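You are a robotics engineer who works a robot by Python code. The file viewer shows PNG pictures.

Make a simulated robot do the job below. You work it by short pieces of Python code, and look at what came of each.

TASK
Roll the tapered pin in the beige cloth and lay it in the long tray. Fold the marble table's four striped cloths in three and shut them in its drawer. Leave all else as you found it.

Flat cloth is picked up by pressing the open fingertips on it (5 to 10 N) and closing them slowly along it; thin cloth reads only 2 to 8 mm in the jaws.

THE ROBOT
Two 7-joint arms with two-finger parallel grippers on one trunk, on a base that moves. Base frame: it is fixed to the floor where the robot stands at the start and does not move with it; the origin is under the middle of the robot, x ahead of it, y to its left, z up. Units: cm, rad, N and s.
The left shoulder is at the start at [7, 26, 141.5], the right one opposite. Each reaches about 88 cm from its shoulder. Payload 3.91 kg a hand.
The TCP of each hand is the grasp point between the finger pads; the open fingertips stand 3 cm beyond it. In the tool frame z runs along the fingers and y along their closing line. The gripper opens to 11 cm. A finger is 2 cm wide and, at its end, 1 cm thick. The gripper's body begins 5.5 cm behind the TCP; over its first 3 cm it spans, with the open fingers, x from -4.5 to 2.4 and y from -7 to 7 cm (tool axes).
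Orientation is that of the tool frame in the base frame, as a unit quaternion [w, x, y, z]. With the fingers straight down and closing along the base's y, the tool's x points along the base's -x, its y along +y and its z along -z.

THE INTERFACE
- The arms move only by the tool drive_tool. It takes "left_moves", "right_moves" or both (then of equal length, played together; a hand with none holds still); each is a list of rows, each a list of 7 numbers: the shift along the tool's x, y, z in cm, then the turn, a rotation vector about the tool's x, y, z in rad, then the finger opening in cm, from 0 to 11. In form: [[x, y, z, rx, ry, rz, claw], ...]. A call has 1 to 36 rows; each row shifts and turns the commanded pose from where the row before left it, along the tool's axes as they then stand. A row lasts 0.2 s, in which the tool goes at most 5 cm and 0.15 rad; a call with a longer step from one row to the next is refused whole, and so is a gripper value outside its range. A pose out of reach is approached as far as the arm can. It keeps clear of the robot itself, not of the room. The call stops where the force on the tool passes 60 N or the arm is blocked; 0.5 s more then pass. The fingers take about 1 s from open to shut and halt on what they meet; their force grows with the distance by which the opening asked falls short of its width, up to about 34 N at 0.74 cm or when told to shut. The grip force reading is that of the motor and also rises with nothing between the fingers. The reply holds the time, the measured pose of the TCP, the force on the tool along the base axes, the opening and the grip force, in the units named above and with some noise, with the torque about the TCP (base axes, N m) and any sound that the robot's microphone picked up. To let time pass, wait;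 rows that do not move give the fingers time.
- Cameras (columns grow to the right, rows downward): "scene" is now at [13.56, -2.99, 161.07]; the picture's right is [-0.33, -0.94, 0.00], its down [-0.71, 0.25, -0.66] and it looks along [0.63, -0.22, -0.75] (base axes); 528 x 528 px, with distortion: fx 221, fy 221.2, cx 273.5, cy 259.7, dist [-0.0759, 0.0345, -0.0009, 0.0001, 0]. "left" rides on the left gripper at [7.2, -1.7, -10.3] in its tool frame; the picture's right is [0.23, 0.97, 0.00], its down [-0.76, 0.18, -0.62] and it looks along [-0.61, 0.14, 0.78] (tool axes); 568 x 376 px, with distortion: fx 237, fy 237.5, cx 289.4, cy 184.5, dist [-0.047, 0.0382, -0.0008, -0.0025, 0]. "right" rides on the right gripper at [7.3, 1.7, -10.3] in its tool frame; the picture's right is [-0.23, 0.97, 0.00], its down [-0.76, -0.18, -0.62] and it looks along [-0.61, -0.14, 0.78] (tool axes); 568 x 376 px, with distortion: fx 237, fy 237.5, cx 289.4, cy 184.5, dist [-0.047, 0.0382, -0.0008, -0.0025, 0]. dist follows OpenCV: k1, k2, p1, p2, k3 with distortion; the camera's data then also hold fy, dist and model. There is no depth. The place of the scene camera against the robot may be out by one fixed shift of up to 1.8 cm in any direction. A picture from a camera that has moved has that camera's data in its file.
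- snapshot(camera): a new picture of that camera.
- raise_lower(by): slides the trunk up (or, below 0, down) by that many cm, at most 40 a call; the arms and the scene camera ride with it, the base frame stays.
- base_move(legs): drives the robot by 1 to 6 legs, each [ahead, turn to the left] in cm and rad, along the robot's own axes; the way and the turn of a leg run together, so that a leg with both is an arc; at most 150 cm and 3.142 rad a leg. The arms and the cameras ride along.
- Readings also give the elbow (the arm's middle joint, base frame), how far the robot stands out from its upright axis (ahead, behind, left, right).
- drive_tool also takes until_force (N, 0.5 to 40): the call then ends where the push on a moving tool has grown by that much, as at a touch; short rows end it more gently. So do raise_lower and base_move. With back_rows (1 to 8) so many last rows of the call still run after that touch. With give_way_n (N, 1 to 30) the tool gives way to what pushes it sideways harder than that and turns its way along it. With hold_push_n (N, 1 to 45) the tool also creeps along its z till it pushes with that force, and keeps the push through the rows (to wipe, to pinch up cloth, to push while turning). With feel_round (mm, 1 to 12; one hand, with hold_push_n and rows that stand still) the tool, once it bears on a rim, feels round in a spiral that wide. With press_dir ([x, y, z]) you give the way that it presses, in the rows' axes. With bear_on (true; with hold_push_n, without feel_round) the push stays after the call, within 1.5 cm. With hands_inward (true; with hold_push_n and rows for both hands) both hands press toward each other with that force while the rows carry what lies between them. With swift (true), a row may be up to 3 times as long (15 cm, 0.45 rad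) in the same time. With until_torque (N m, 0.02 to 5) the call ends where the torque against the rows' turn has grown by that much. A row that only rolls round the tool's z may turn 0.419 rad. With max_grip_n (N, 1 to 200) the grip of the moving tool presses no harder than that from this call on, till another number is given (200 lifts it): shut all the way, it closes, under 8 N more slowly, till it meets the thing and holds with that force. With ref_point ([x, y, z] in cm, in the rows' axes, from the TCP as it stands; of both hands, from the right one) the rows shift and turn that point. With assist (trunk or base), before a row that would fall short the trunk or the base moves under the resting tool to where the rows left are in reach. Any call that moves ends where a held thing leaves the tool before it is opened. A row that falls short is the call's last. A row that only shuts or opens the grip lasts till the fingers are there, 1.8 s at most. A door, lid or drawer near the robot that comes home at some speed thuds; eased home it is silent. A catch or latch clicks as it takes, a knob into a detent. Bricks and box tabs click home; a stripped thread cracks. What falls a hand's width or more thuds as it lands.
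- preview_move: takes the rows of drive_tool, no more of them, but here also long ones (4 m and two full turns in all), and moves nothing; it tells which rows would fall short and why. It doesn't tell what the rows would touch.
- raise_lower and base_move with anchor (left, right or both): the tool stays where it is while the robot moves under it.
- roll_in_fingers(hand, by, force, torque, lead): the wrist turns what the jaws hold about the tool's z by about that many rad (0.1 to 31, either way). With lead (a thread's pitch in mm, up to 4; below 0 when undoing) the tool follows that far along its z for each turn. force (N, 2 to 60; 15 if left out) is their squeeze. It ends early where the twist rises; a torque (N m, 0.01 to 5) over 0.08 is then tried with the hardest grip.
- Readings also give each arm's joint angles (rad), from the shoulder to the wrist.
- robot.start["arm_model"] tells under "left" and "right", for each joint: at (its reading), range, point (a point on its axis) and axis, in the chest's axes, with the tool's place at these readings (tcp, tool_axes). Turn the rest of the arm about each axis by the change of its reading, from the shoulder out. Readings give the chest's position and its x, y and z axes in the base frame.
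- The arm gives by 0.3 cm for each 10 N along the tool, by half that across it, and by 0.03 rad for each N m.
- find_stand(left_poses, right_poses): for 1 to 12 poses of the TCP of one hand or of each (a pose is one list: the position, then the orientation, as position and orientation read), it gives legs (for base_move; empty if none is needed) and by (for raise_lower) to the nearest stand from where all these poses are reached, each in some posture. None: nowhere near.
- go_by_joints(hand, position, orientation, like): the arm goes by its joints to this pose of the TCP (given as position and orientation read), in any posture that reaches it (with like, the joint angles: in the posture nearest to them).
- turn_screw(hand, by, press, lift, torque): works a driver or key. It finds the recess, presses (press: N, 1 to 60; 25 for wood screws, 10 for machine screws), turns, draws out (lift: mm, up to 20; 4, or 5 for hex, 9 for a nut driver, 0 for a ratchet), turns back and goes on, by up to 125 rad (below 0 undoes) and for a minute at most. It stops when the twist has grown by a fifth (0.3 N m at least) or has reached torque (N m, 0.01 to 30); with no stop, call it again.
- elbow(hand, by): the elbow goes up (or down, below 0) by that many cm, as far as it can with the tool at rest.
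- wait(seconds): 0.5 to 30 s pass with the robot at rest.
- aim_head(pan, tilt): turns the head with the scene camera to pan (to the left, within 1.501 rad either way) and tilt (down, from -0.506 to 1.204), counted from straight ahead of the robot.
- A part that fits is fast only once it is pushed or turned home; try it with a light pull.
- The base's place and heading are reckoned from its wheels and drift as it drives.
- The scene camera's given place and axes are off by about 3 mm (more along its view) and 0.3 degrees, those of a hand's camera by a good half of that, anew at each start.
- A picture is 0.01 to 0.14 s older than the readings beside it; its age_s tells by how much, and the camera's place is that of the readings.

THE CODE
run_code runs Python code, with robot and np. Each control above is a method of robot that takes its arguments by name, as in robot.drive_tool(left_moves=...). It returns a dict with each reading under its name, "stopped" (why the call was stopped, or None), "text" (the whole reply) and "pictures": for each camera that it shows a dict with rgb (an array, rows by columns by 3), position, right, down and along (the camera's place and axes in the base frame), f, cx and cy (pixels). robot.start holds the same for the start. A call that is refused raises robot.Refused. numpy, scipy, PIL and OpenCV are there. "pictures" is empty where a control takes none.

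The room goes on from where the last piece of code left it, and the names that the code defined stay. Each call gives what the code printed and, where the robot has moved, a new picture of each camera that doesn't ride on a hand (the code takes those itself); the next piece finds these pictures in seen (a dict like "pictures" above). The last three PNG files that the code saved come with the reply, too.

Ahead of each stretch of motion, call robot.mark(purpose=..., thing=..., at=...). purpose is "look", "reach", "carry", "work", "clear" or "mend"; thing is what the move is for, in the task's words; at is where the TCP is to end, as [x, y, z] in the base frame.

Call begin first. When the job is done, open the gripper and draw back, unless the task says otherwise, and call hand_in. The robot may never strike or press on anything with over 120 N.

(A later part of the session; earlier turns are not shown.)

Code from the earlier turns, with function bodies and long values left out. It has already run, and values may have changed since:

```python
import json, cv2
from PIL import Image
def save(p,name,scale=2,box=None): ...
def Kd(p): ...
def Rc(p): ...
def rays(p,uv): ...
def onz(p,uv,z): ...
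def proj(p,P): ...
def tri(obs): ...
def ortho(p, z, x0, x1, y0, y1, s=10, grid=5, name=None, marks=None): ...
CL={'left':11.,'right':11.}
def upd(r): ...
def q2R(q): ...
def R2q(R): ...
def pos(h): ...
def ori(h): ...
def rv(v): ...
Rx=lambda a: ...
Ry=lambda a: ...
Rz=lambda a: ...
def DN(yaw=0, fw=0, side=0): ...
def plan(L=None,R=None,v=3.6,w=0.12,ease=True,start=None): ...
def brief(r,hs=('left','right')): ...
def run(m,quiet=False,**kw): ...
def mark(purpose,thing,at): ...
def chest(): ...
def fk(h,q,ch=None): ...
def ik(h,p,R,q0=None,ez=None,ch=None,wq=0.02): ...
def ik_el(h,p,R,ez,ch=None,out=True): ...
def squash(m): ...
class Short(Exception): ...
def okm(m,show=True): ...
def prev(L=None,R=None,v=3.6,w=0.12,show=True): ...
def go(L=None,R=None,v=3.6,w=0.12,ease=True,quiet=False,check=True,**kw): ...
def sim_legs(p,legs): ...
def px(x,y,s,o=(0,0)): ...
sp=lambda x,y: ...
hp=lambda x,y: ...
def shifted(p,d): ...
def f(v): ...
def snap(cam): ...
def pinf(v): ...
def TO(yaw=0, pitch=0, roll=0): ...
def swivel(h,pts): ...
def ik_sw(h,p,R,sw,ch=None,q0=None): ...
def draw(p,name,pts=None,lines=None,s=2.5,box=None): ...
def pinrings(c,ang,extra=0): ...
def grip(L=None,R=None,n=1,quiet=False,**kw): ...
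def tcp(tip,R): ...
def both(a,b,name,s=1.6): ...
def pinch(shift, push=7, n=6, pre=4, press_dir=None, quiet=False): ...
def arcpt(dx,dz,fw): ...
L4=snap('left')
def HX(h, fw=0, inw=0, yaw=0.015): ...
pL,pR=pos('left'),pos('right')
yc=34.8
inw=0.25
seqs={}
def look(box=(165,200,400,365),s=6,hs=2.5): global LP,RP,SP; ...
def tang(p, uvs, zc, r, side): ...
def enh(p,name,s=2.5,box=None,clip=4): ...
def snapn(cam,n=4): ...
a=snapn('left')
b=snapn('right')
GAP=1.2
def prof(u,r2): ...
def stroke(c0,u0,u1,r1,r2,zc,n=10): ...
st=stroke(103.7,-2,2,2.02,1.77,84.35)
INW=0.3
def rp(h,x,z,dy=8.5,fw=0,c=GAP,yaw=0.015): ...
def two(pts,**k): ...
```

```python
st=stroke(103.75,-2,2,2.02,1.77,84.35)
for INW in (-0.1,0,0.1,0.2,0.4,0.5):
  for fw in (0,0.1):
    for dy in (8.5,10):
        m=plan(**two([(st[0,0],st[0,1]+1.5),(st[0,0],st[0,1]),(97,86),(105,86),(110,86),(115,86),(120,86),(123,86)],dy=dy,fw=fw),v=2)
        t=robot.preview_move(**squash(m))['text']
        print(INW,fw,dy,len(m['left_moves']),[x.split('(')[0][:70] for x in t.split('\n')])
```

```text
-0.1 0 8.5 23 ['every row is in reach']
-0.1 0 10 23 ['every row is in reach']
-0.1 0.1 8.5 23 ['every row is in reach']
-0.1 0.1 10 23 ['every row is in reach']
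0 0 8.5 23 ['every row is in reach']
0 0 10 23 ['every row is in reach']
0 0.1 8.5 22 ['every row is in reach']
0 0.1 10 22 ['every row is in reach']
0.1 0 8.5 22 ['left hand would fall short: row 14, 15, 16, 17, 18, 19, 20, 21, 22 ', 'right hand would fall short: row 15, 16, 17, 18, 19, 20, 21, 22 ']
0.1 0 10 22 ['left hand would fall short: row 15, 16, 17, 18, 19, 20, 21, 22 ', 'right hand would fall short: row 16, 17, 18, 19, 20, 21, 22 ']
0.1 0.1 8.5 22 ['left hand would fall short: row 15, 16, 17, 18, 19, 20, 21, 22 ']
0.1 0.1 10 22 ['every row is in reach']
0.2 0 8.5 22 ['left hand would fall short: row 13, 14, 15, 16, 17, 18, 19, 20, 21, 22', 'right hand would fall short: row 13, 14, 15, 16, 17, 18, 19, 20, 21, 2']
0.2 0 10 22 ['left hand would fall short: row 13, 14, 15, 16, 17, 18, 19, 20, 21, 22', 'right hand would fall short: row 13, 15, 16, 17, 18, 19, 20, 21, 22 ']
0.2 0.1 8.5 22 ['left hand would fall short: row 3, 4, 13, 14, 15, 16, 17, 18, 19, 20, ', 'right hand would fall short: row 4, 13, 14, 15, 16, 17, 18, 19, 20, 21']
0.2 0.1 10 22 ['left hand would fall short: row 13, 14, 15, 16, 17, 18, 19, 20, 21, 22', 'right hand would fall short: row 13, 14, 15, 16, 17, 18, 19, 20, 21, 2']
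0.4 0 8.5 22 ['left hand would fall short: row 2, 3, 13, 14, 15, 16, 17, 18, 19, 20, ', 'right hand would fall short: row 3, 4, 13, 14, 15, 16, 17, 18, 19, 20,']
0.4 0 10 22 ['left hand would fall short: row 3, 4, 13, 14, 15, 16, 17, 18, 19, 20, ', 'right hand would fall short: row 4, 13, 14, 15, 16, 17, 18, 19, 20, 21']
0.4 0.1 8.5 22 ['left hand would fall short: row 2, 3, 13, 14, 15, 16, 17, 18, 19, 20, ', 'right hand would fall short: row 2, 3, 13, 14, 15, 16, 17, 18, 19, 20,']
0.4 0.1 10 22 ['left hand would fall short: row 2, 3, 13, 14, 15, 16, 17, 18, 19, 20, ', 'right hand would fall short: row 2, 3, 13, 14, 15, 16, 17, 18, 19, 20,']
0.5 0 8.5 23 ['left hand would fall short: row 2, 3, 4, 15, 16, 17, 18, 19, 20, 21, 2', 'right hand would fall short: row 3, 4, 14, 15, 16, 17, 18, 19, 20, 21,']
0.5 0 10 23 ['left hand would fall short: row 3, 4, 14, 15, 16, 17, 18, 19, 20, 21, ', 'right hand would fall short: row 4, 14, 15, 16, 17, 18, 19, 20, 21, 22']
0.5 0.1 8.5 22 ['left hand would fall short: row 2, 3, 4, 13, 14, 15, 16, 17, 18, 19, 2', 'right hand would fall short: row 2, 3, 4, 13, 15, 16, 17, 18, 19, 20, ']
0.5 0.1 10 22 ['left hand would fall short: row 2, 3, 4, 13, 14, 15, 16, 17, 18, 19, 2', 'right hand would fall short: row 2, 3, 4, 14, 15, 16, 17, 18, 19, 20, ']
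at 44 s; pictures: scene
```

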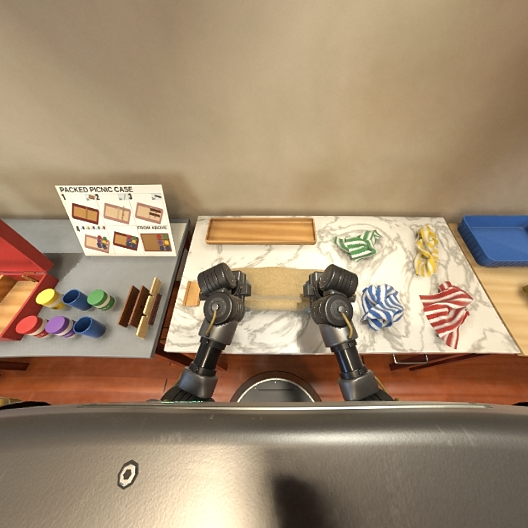

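```python
INW=0.0;DY=9.0
st=stroke(103.75,-1.9,1.9,2.02,1.86,84.32,n=14)
mark('reach','pin in the beige cloth',rp('left',st[0,0],86.5,dy=DY)[0])
go(**two([(st[0,0]-0.3,st[0,1]+1.8),(st[0,0],st[0,1]+0.4)],dy=DY),v=1.5)
def roll(st,push=5,pre=4,post=0,quiet=False):
    m={}
    for h in CL:
        Rm=ori(h);rows=[[0,0,0,0,0,0,GAP]]*pre
        for i in range(len(st)-1):
            d=Rm.T@(Rz(YAW)@np.array([st[i+1,0]-st[i,0],0,st[i+1,1]-st[i,1]]));rows.append([*map(float,d),0,0,0,GAP])
        m[h+'_moves']=rows+[[0,0,0,0,0,0,GAP]]*post
    return run(m,hold_push_n=push,quiet=quiet)
YAW=0.015
mark('work','pin in the beige cloth, shorten the flap',rp('left',st[-1,0],86.1,dy=DY)[0])
r=roll(st,post=2);print(r['left_ft_torque'],r['right_ft_torque'])
look()
```

```text
t 45.4 stopped=None
 l p=[105.49, 42.82, 89.56] F=[-0.1, 0.3, -0.2] open=1.19 g=0.0 elb=[79.4, 56.7, 106.0] j=[0.281, -0.047, -0.691, 1.494, 0.705, -1.796, -1.602]
 r p=[105.68, 26.8, 89.54] F=[0.0, 0.0, 0.2] open=1.22 g=0.0 elb=[79.9, 11.6, 105.6] j=[0.253, -0.033, -0.648, 1.534, 0.606, -1.796, -1.508]
  >> left joints allow a turn about the tool's z of: [2.094, -0.873] | right joints allow a turn about the tool's z of: [0.873, -2.094]
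t 49.7 stopped=None
 l p=[97.53, 42.68, 88.78] F=[-0.3, 0.0, 5.0] open=1.19 g=0.1 elb=[74.4, 60.9, 104.4] j=[0.157, 0.079, -0.869, 1.721, 0.721, -1.826, -1.435]
 r p=[97.67, 26.65, 88.78] F=[-0.3, -0.9, 5.4] open=1.22 g=0.0 elb=[74.8, 7.4, 104.2] j=[0.119, 0.08, -0.808, 1.752, 0.618, -1.817, -1.353]
  >> left joints allow a turn about the tool's z of: [2.269, -0.698] | right joints allow a turn about the tool's z of: [0.524, -2.269]
[-0.04, -0.08, 0.0] [0.04, -0.07, 0.0]
at 50 s; pictures: scene, l.png, r.png, s.png
```

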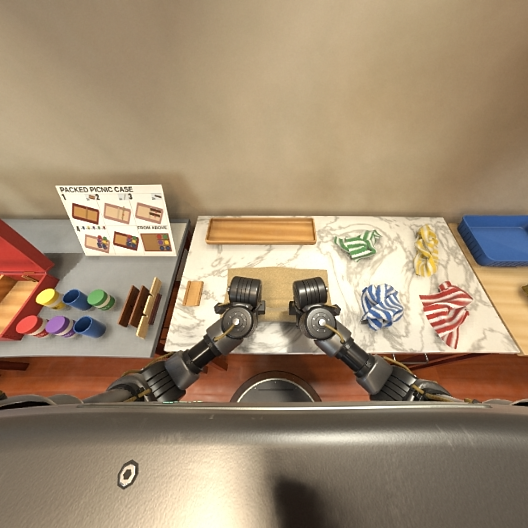

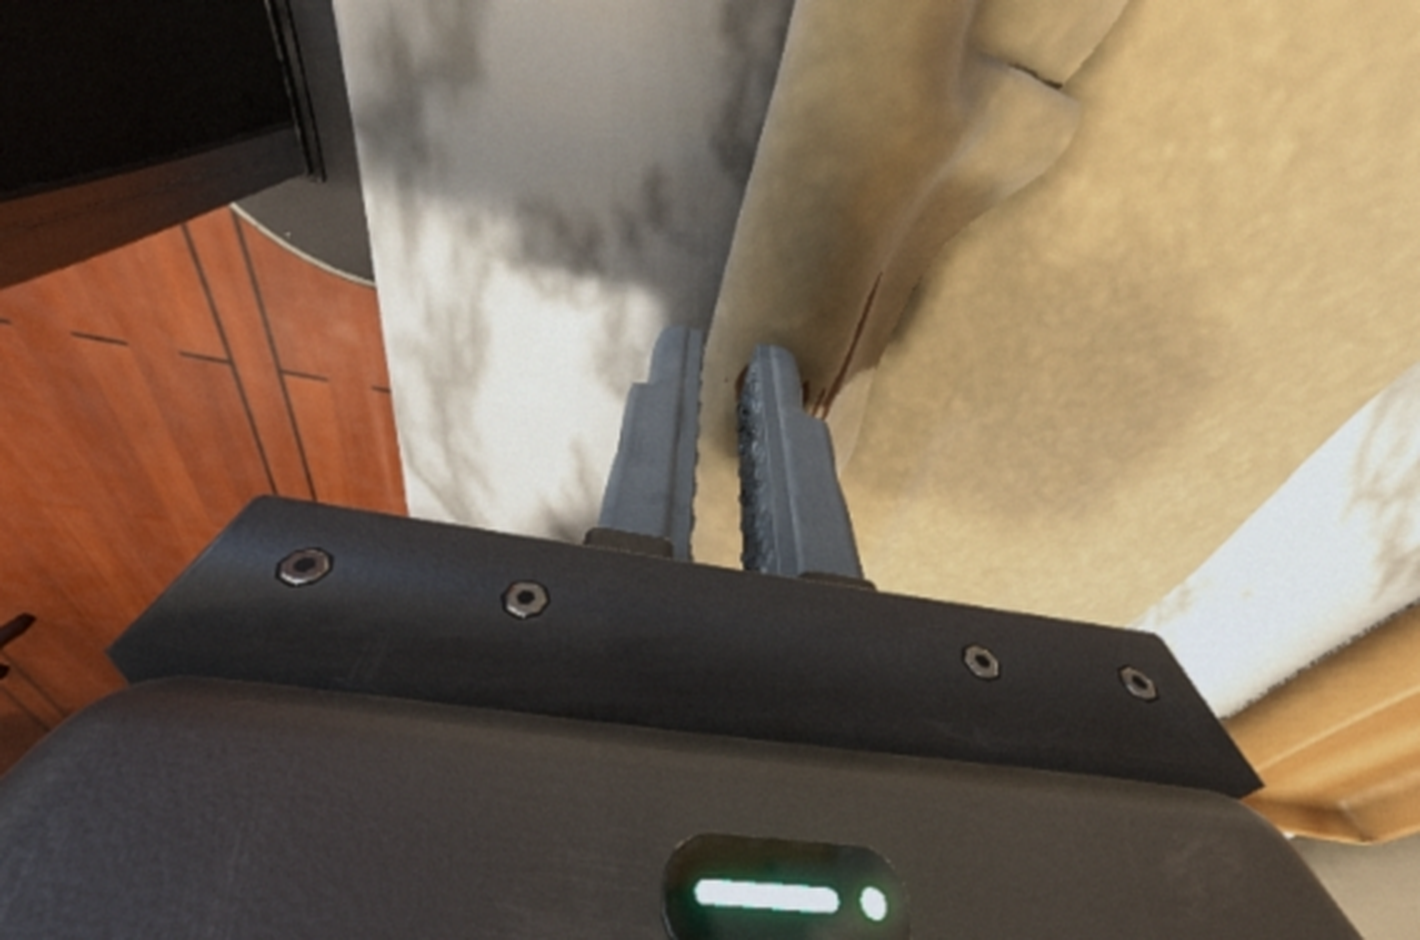

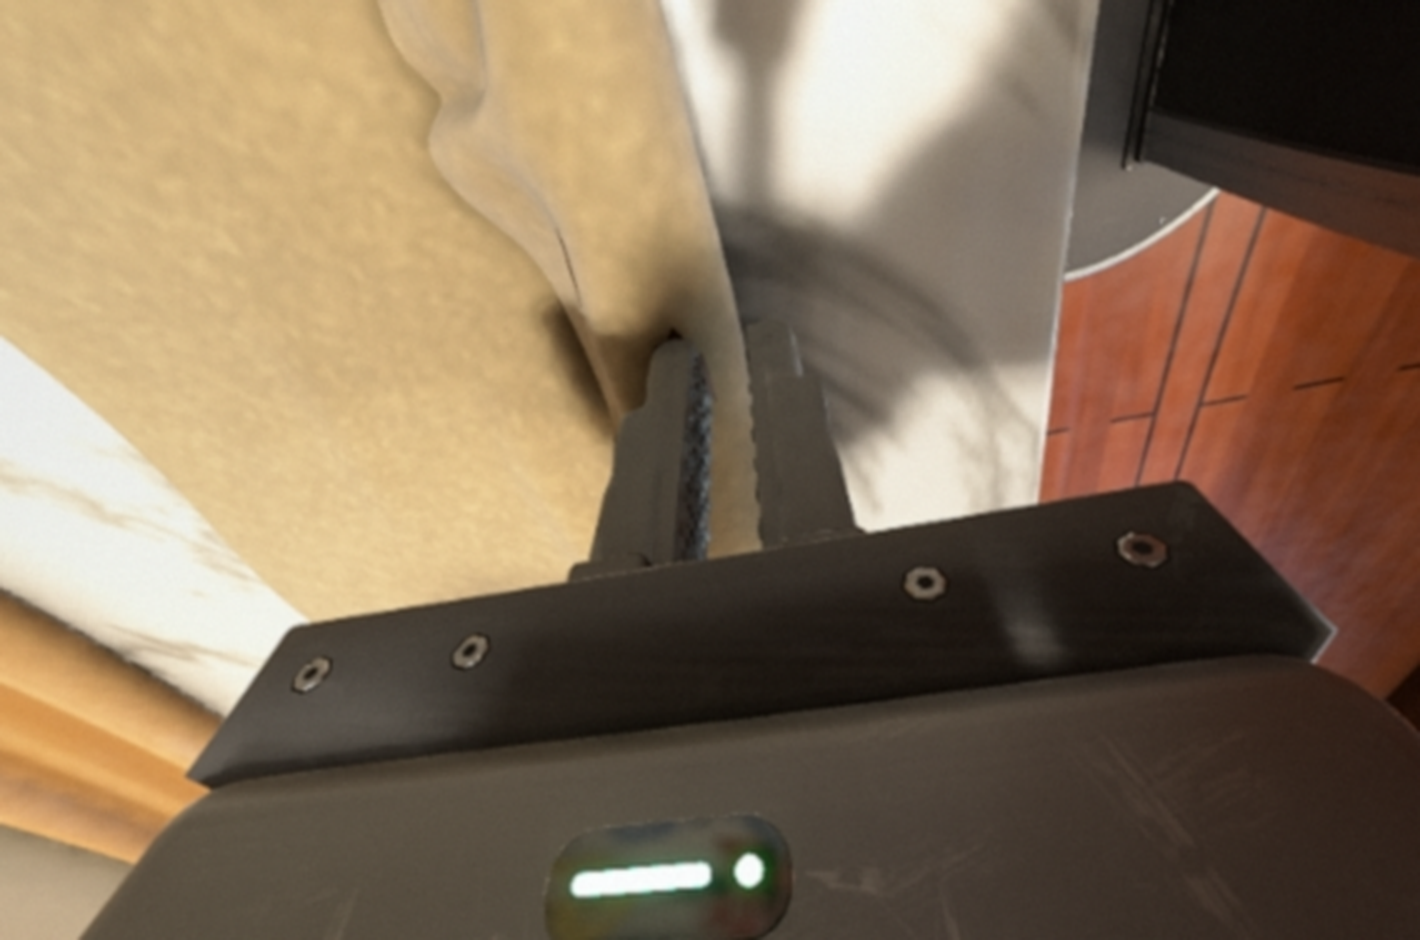

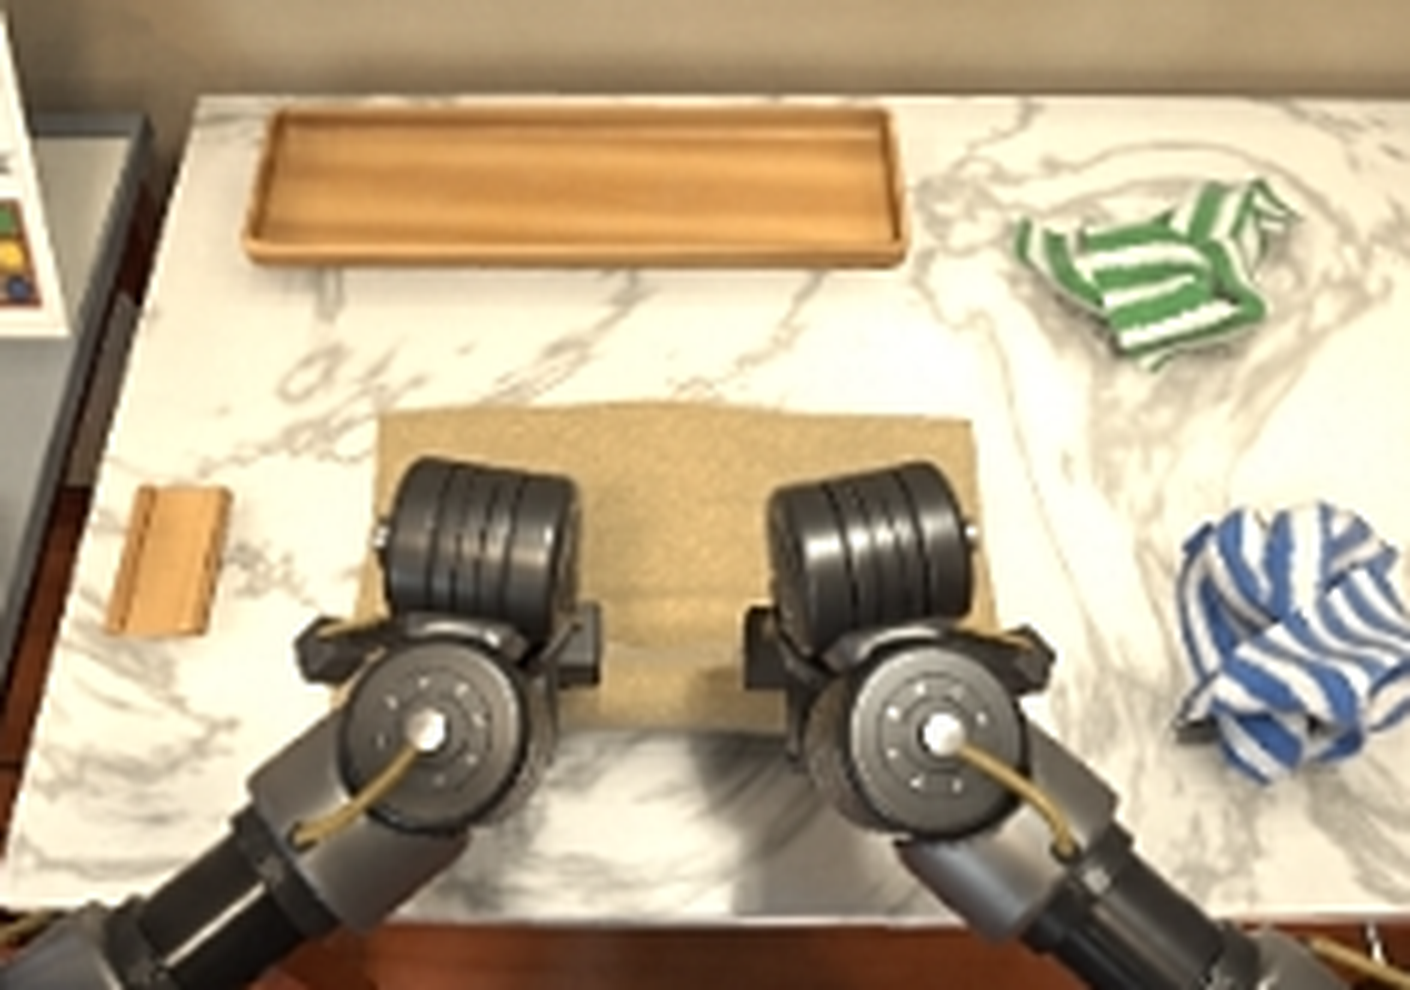

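```python
print('tail',onz(LP,[hp(1130,3),hp(1062,87),hp(1078,125),hp(990,205),hp(915,285),hp(870,390),hp(843,470)],82.6)[:,:2].T, onz(RP,[hp(380,5),hp(440,100),hp(432,155),hp(520,245),hp(580,330),hp(612,420)],82.6)[:,:2].T)
st=stroke(99.5,1.9,-1.9,2.02,1.86,84.32,n=16)
mark('work','roll the pin in the beige cloth',rp('left',st[-1,0],86.1,dy=DY)[0])
r=roll(st[:9],pre=1,post=1);print(r['left_ft_torque'],r['right_ft_torque'])
a=snapn('left');b=snapn('right')
enh(a,'l.png',4.5,(220,0,500,240),2);enh(b,'r.png',4.5,(80,0,360,240),2)
```

```text
tail [[104.74 104.21 105.08 103.9  102.88 102.98 103.34]
 [ 51.91  50.21  49.6   47.35  44.79  41.13  37.74]] [[103.63 103.27 104.09 102.86 102.15 102.29]
 [ 18.08  19.97  21.02  23.63  26.42  29.79]]
t 51.9 stopped=None
 l p=[101.46, 42.76, 88.71] F=[-1.0, -0.6, 4.8] open=1.22 g=1.0 elb=[76.5, 58.5, 104.9] j=[0.204, 0.007, -0.759, 1.604, 0.686, -1.801, -1.513]
 r p=[101.61, 26.73, 88.74] F=[-0.4, -0.3, 3.9] open=1.22 g=0.0 elb=[76.9, 9.8, 104.6] j=[0.171, 0.014, -0.707, 1.641, 0.588, -1.798, -1.429]
  >> left joints allow a turn about the tool's z of: [2.269, -0.873] | right joints allow a turn about the tool's z of: [0.698, -2.269]
[-0.09, 0.06, -0.01] [0.05, 0.01, 0.01]
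at 52 s; pictures: scene, l.png, r.png
```

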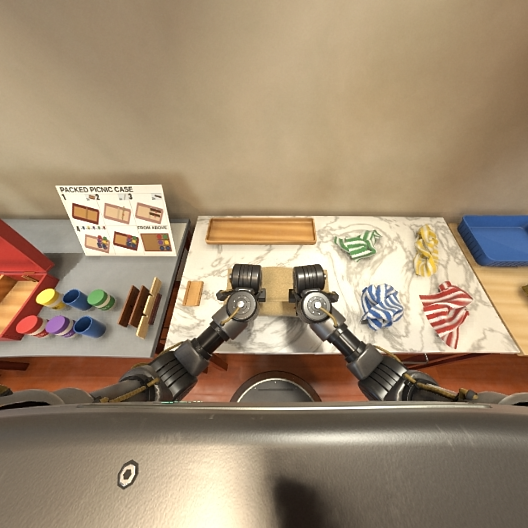

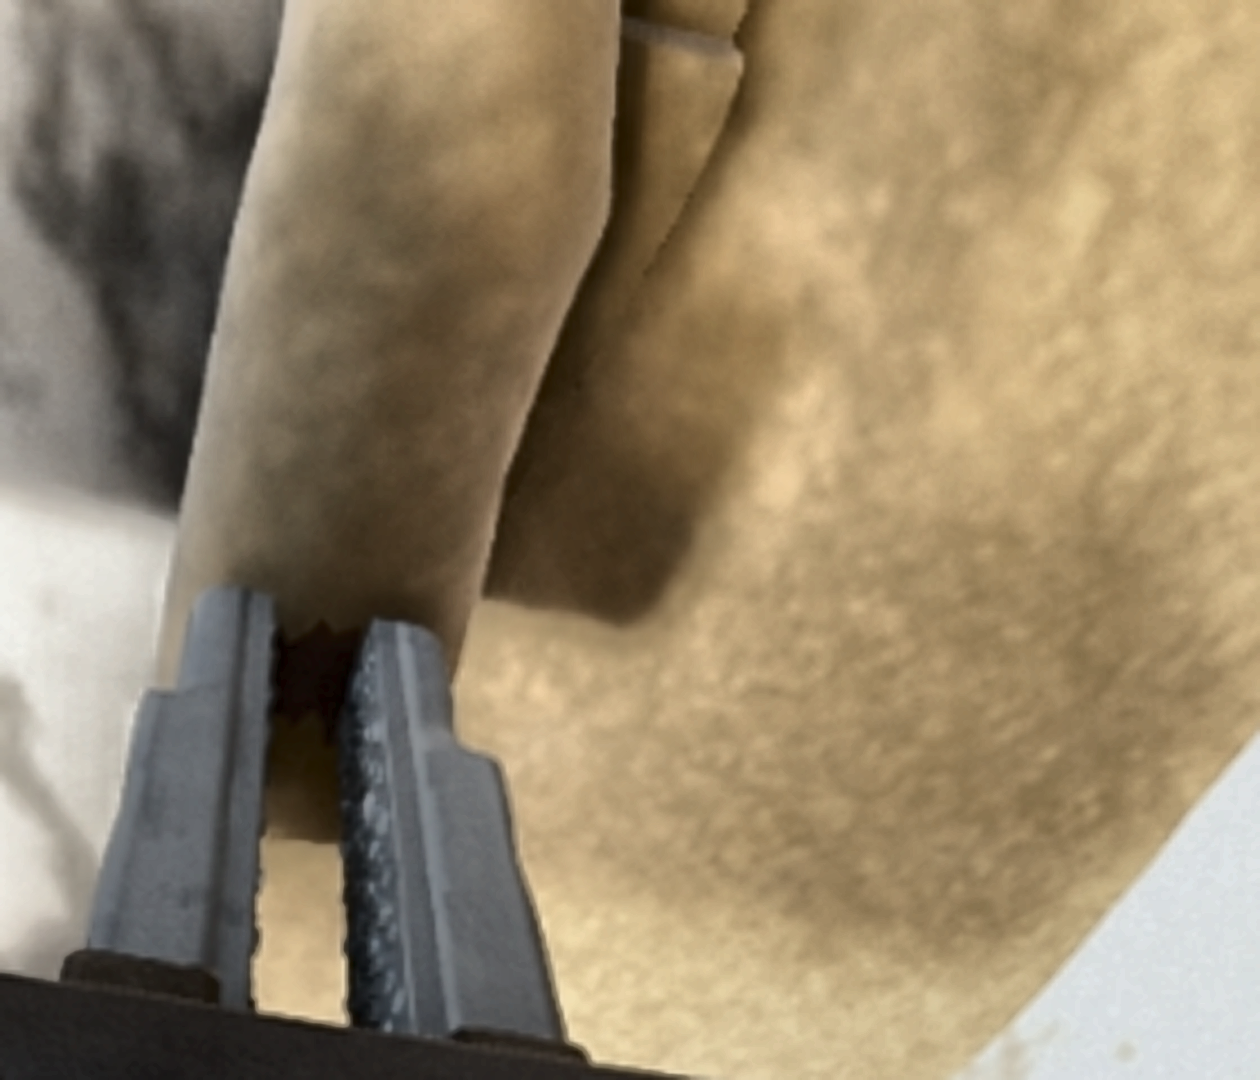

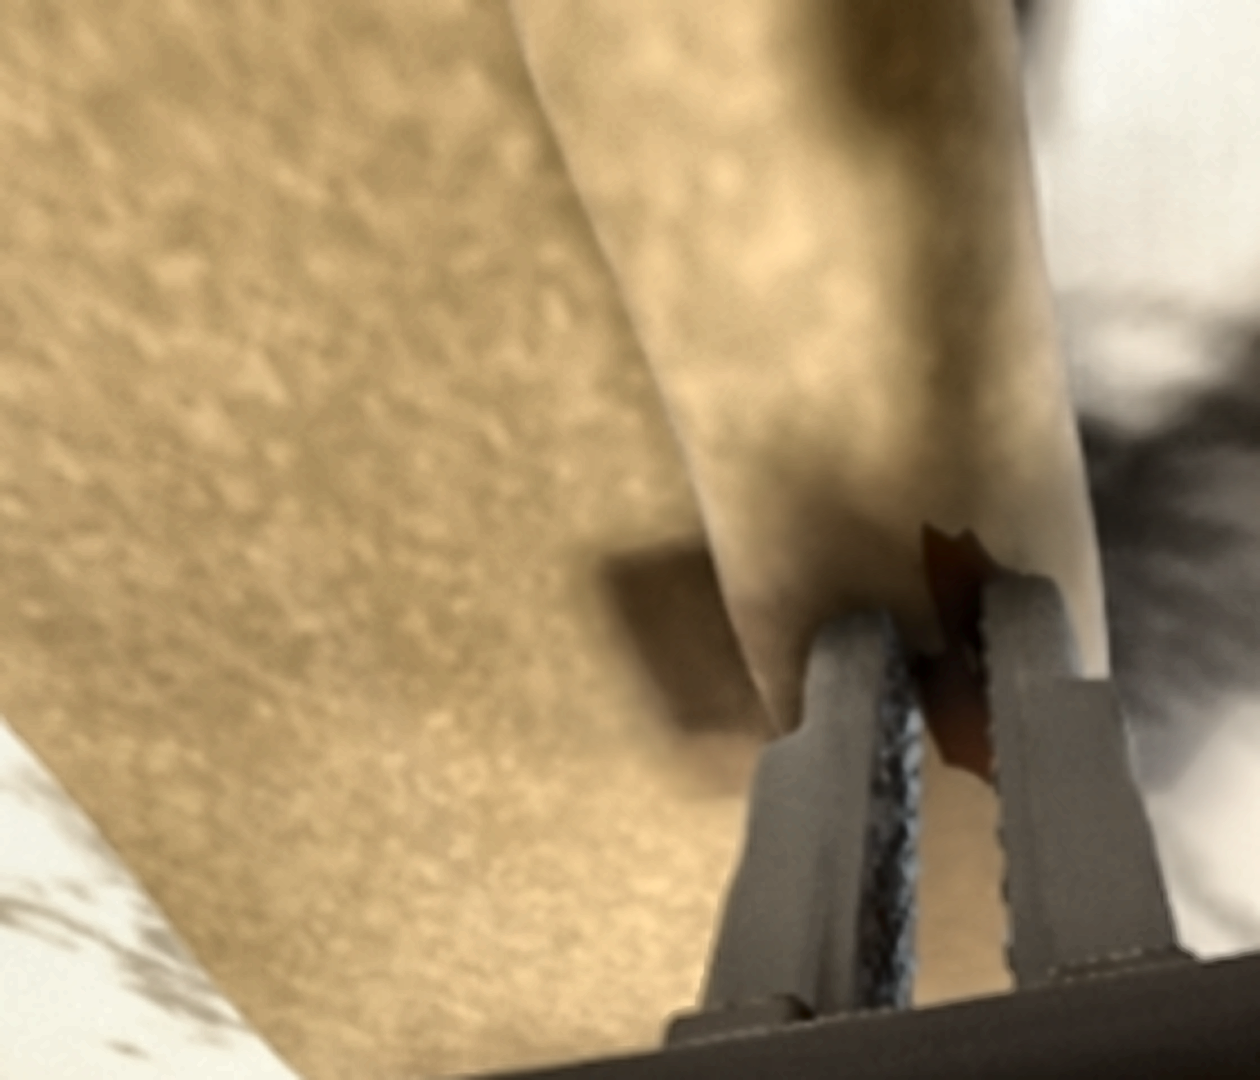

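```python
r=roll(st[8:],pre=0,post=1,push=4.5);print(r['left_ft_torque'],r['right_ft_torque'])
look()
```

```text
t 54.0 stopped=None
 l p=[105.55, 42.79, 88.88] F=[-0.1, 0.4, 5.0] open=1.19 g=0.0 elb=[79.0, 56.3, 105.9] j=[0.269, -0.059, -0.658, 1.477, 0.642, -1.768, -1.569]
 r p=[105.72, 26.78, 88.85] F=[0.4, -1.3, 4.9] open=1.22 g=0.1 elb=[79.5, 12.0, 105.5] j=[0.239, -0.047, -0.613, 1.517, 0.55, -1.77, -1.487]
  >> left joints allow a turn about the tool's z of: [2.094, -1.047] | right joints allow a turn about the tool's z of: [1.047, -2.269]
[-0.06, 0.05, 0.0] [0.01, 0.04, 0.03]
at 54 s; pictures: scene, l.png, r.png, s.png
```

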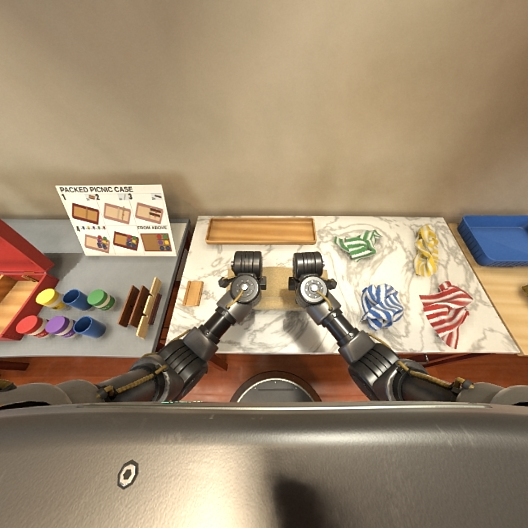

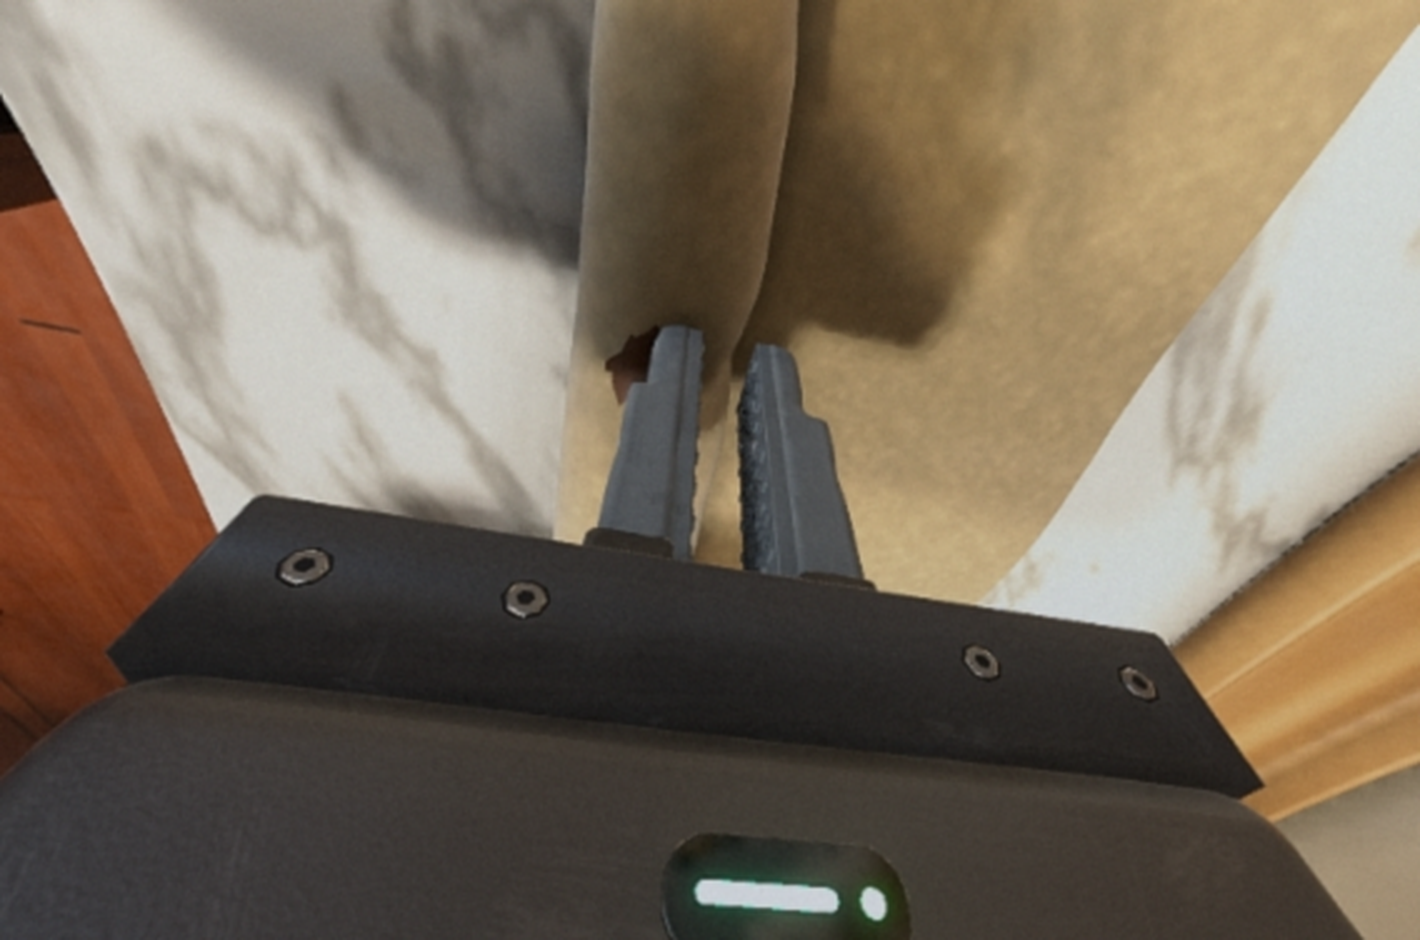

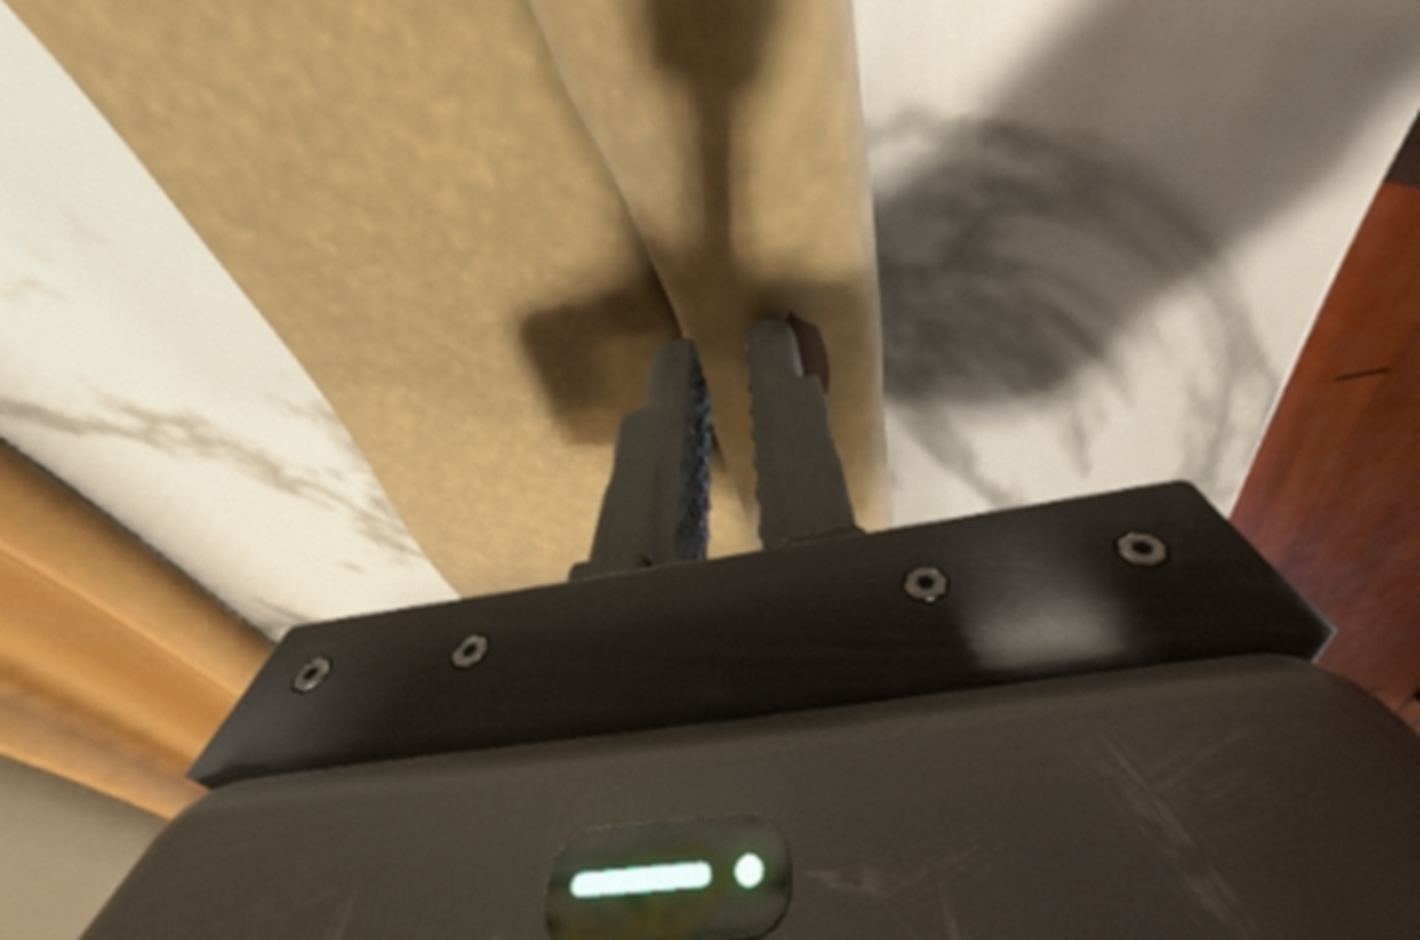

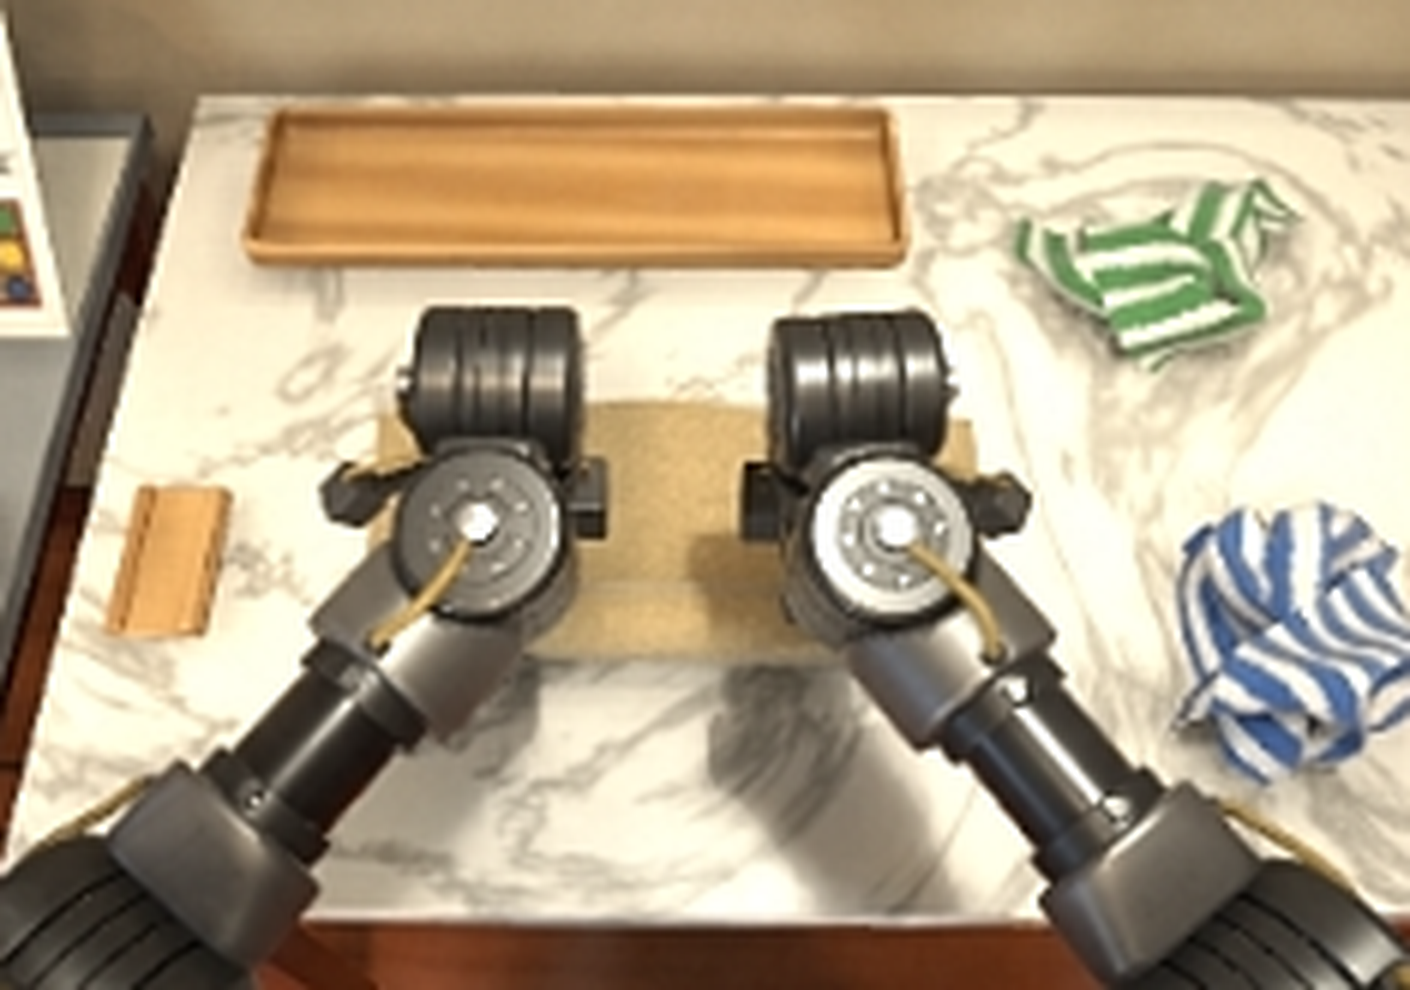

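```python
def back_sil(p,rows_=(20,50,80,110)):
    # boundary between beige cloth and marble on the robot's side, in a hand picture
    im=cv2.GaussianBlur(p['rgb'].astype('f4'),(0,0),0.8);sat=(im[...,0]-im[...,2])/(im.sum(-1)/3+5);out=[]
    left=p['position'][1]>35
    for r_ in rows_:
        s=sat[r_];c0=int(proj(p,[[pos('left')[0]-7,p['position'][1]+(-1 if left else 1)*r_/14,82.4]])[0,0])
        rng=np.arange(c0,c0+160) if left else np.arange(c0,c0-160,-1)
        v=s[rng];lo=np.median(v[:8]);k=np.argmax(v>lo+0.17);out.append((rng[k],r_))
    return out
def rollpos(r=2.2):
    for h in CL:
        p=snapn(h,2);print(h,tang(p,back_sil(p),82.3+r,r,-1).T.round(2).tolist())
rollpos()
x0=pos('left')[0]+0.1
mark('work','roll the pin in the beige cloth',rp('left',102.3,86.6,dy=DY)[0])
go(**two([(x0-0.1,87.2),(x0-1.5,87.6),(102.4,87.0)],dy=DY),v=1.2,quiet=True)
rollpos()
look()
```

```text
left [[104.04, 104.01, 104.2, 104.05], [48.54, 47.11, 45.53, 43.61]]
right [[104.05, 104.17, 104.14, 104.04], [21.03, 22.4, 24.02, 25.91]]
left [[99.86, 99.82, 99.78, 99.8], [48.31, 46.8, 45.07, 43.08]]
right [[99.94, 100.23, 100.51, 100.45], [21.26, 22.68, 24.33, 26.33]]
at 56 s; pictures: scene, l.png, r.png, s.png
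```

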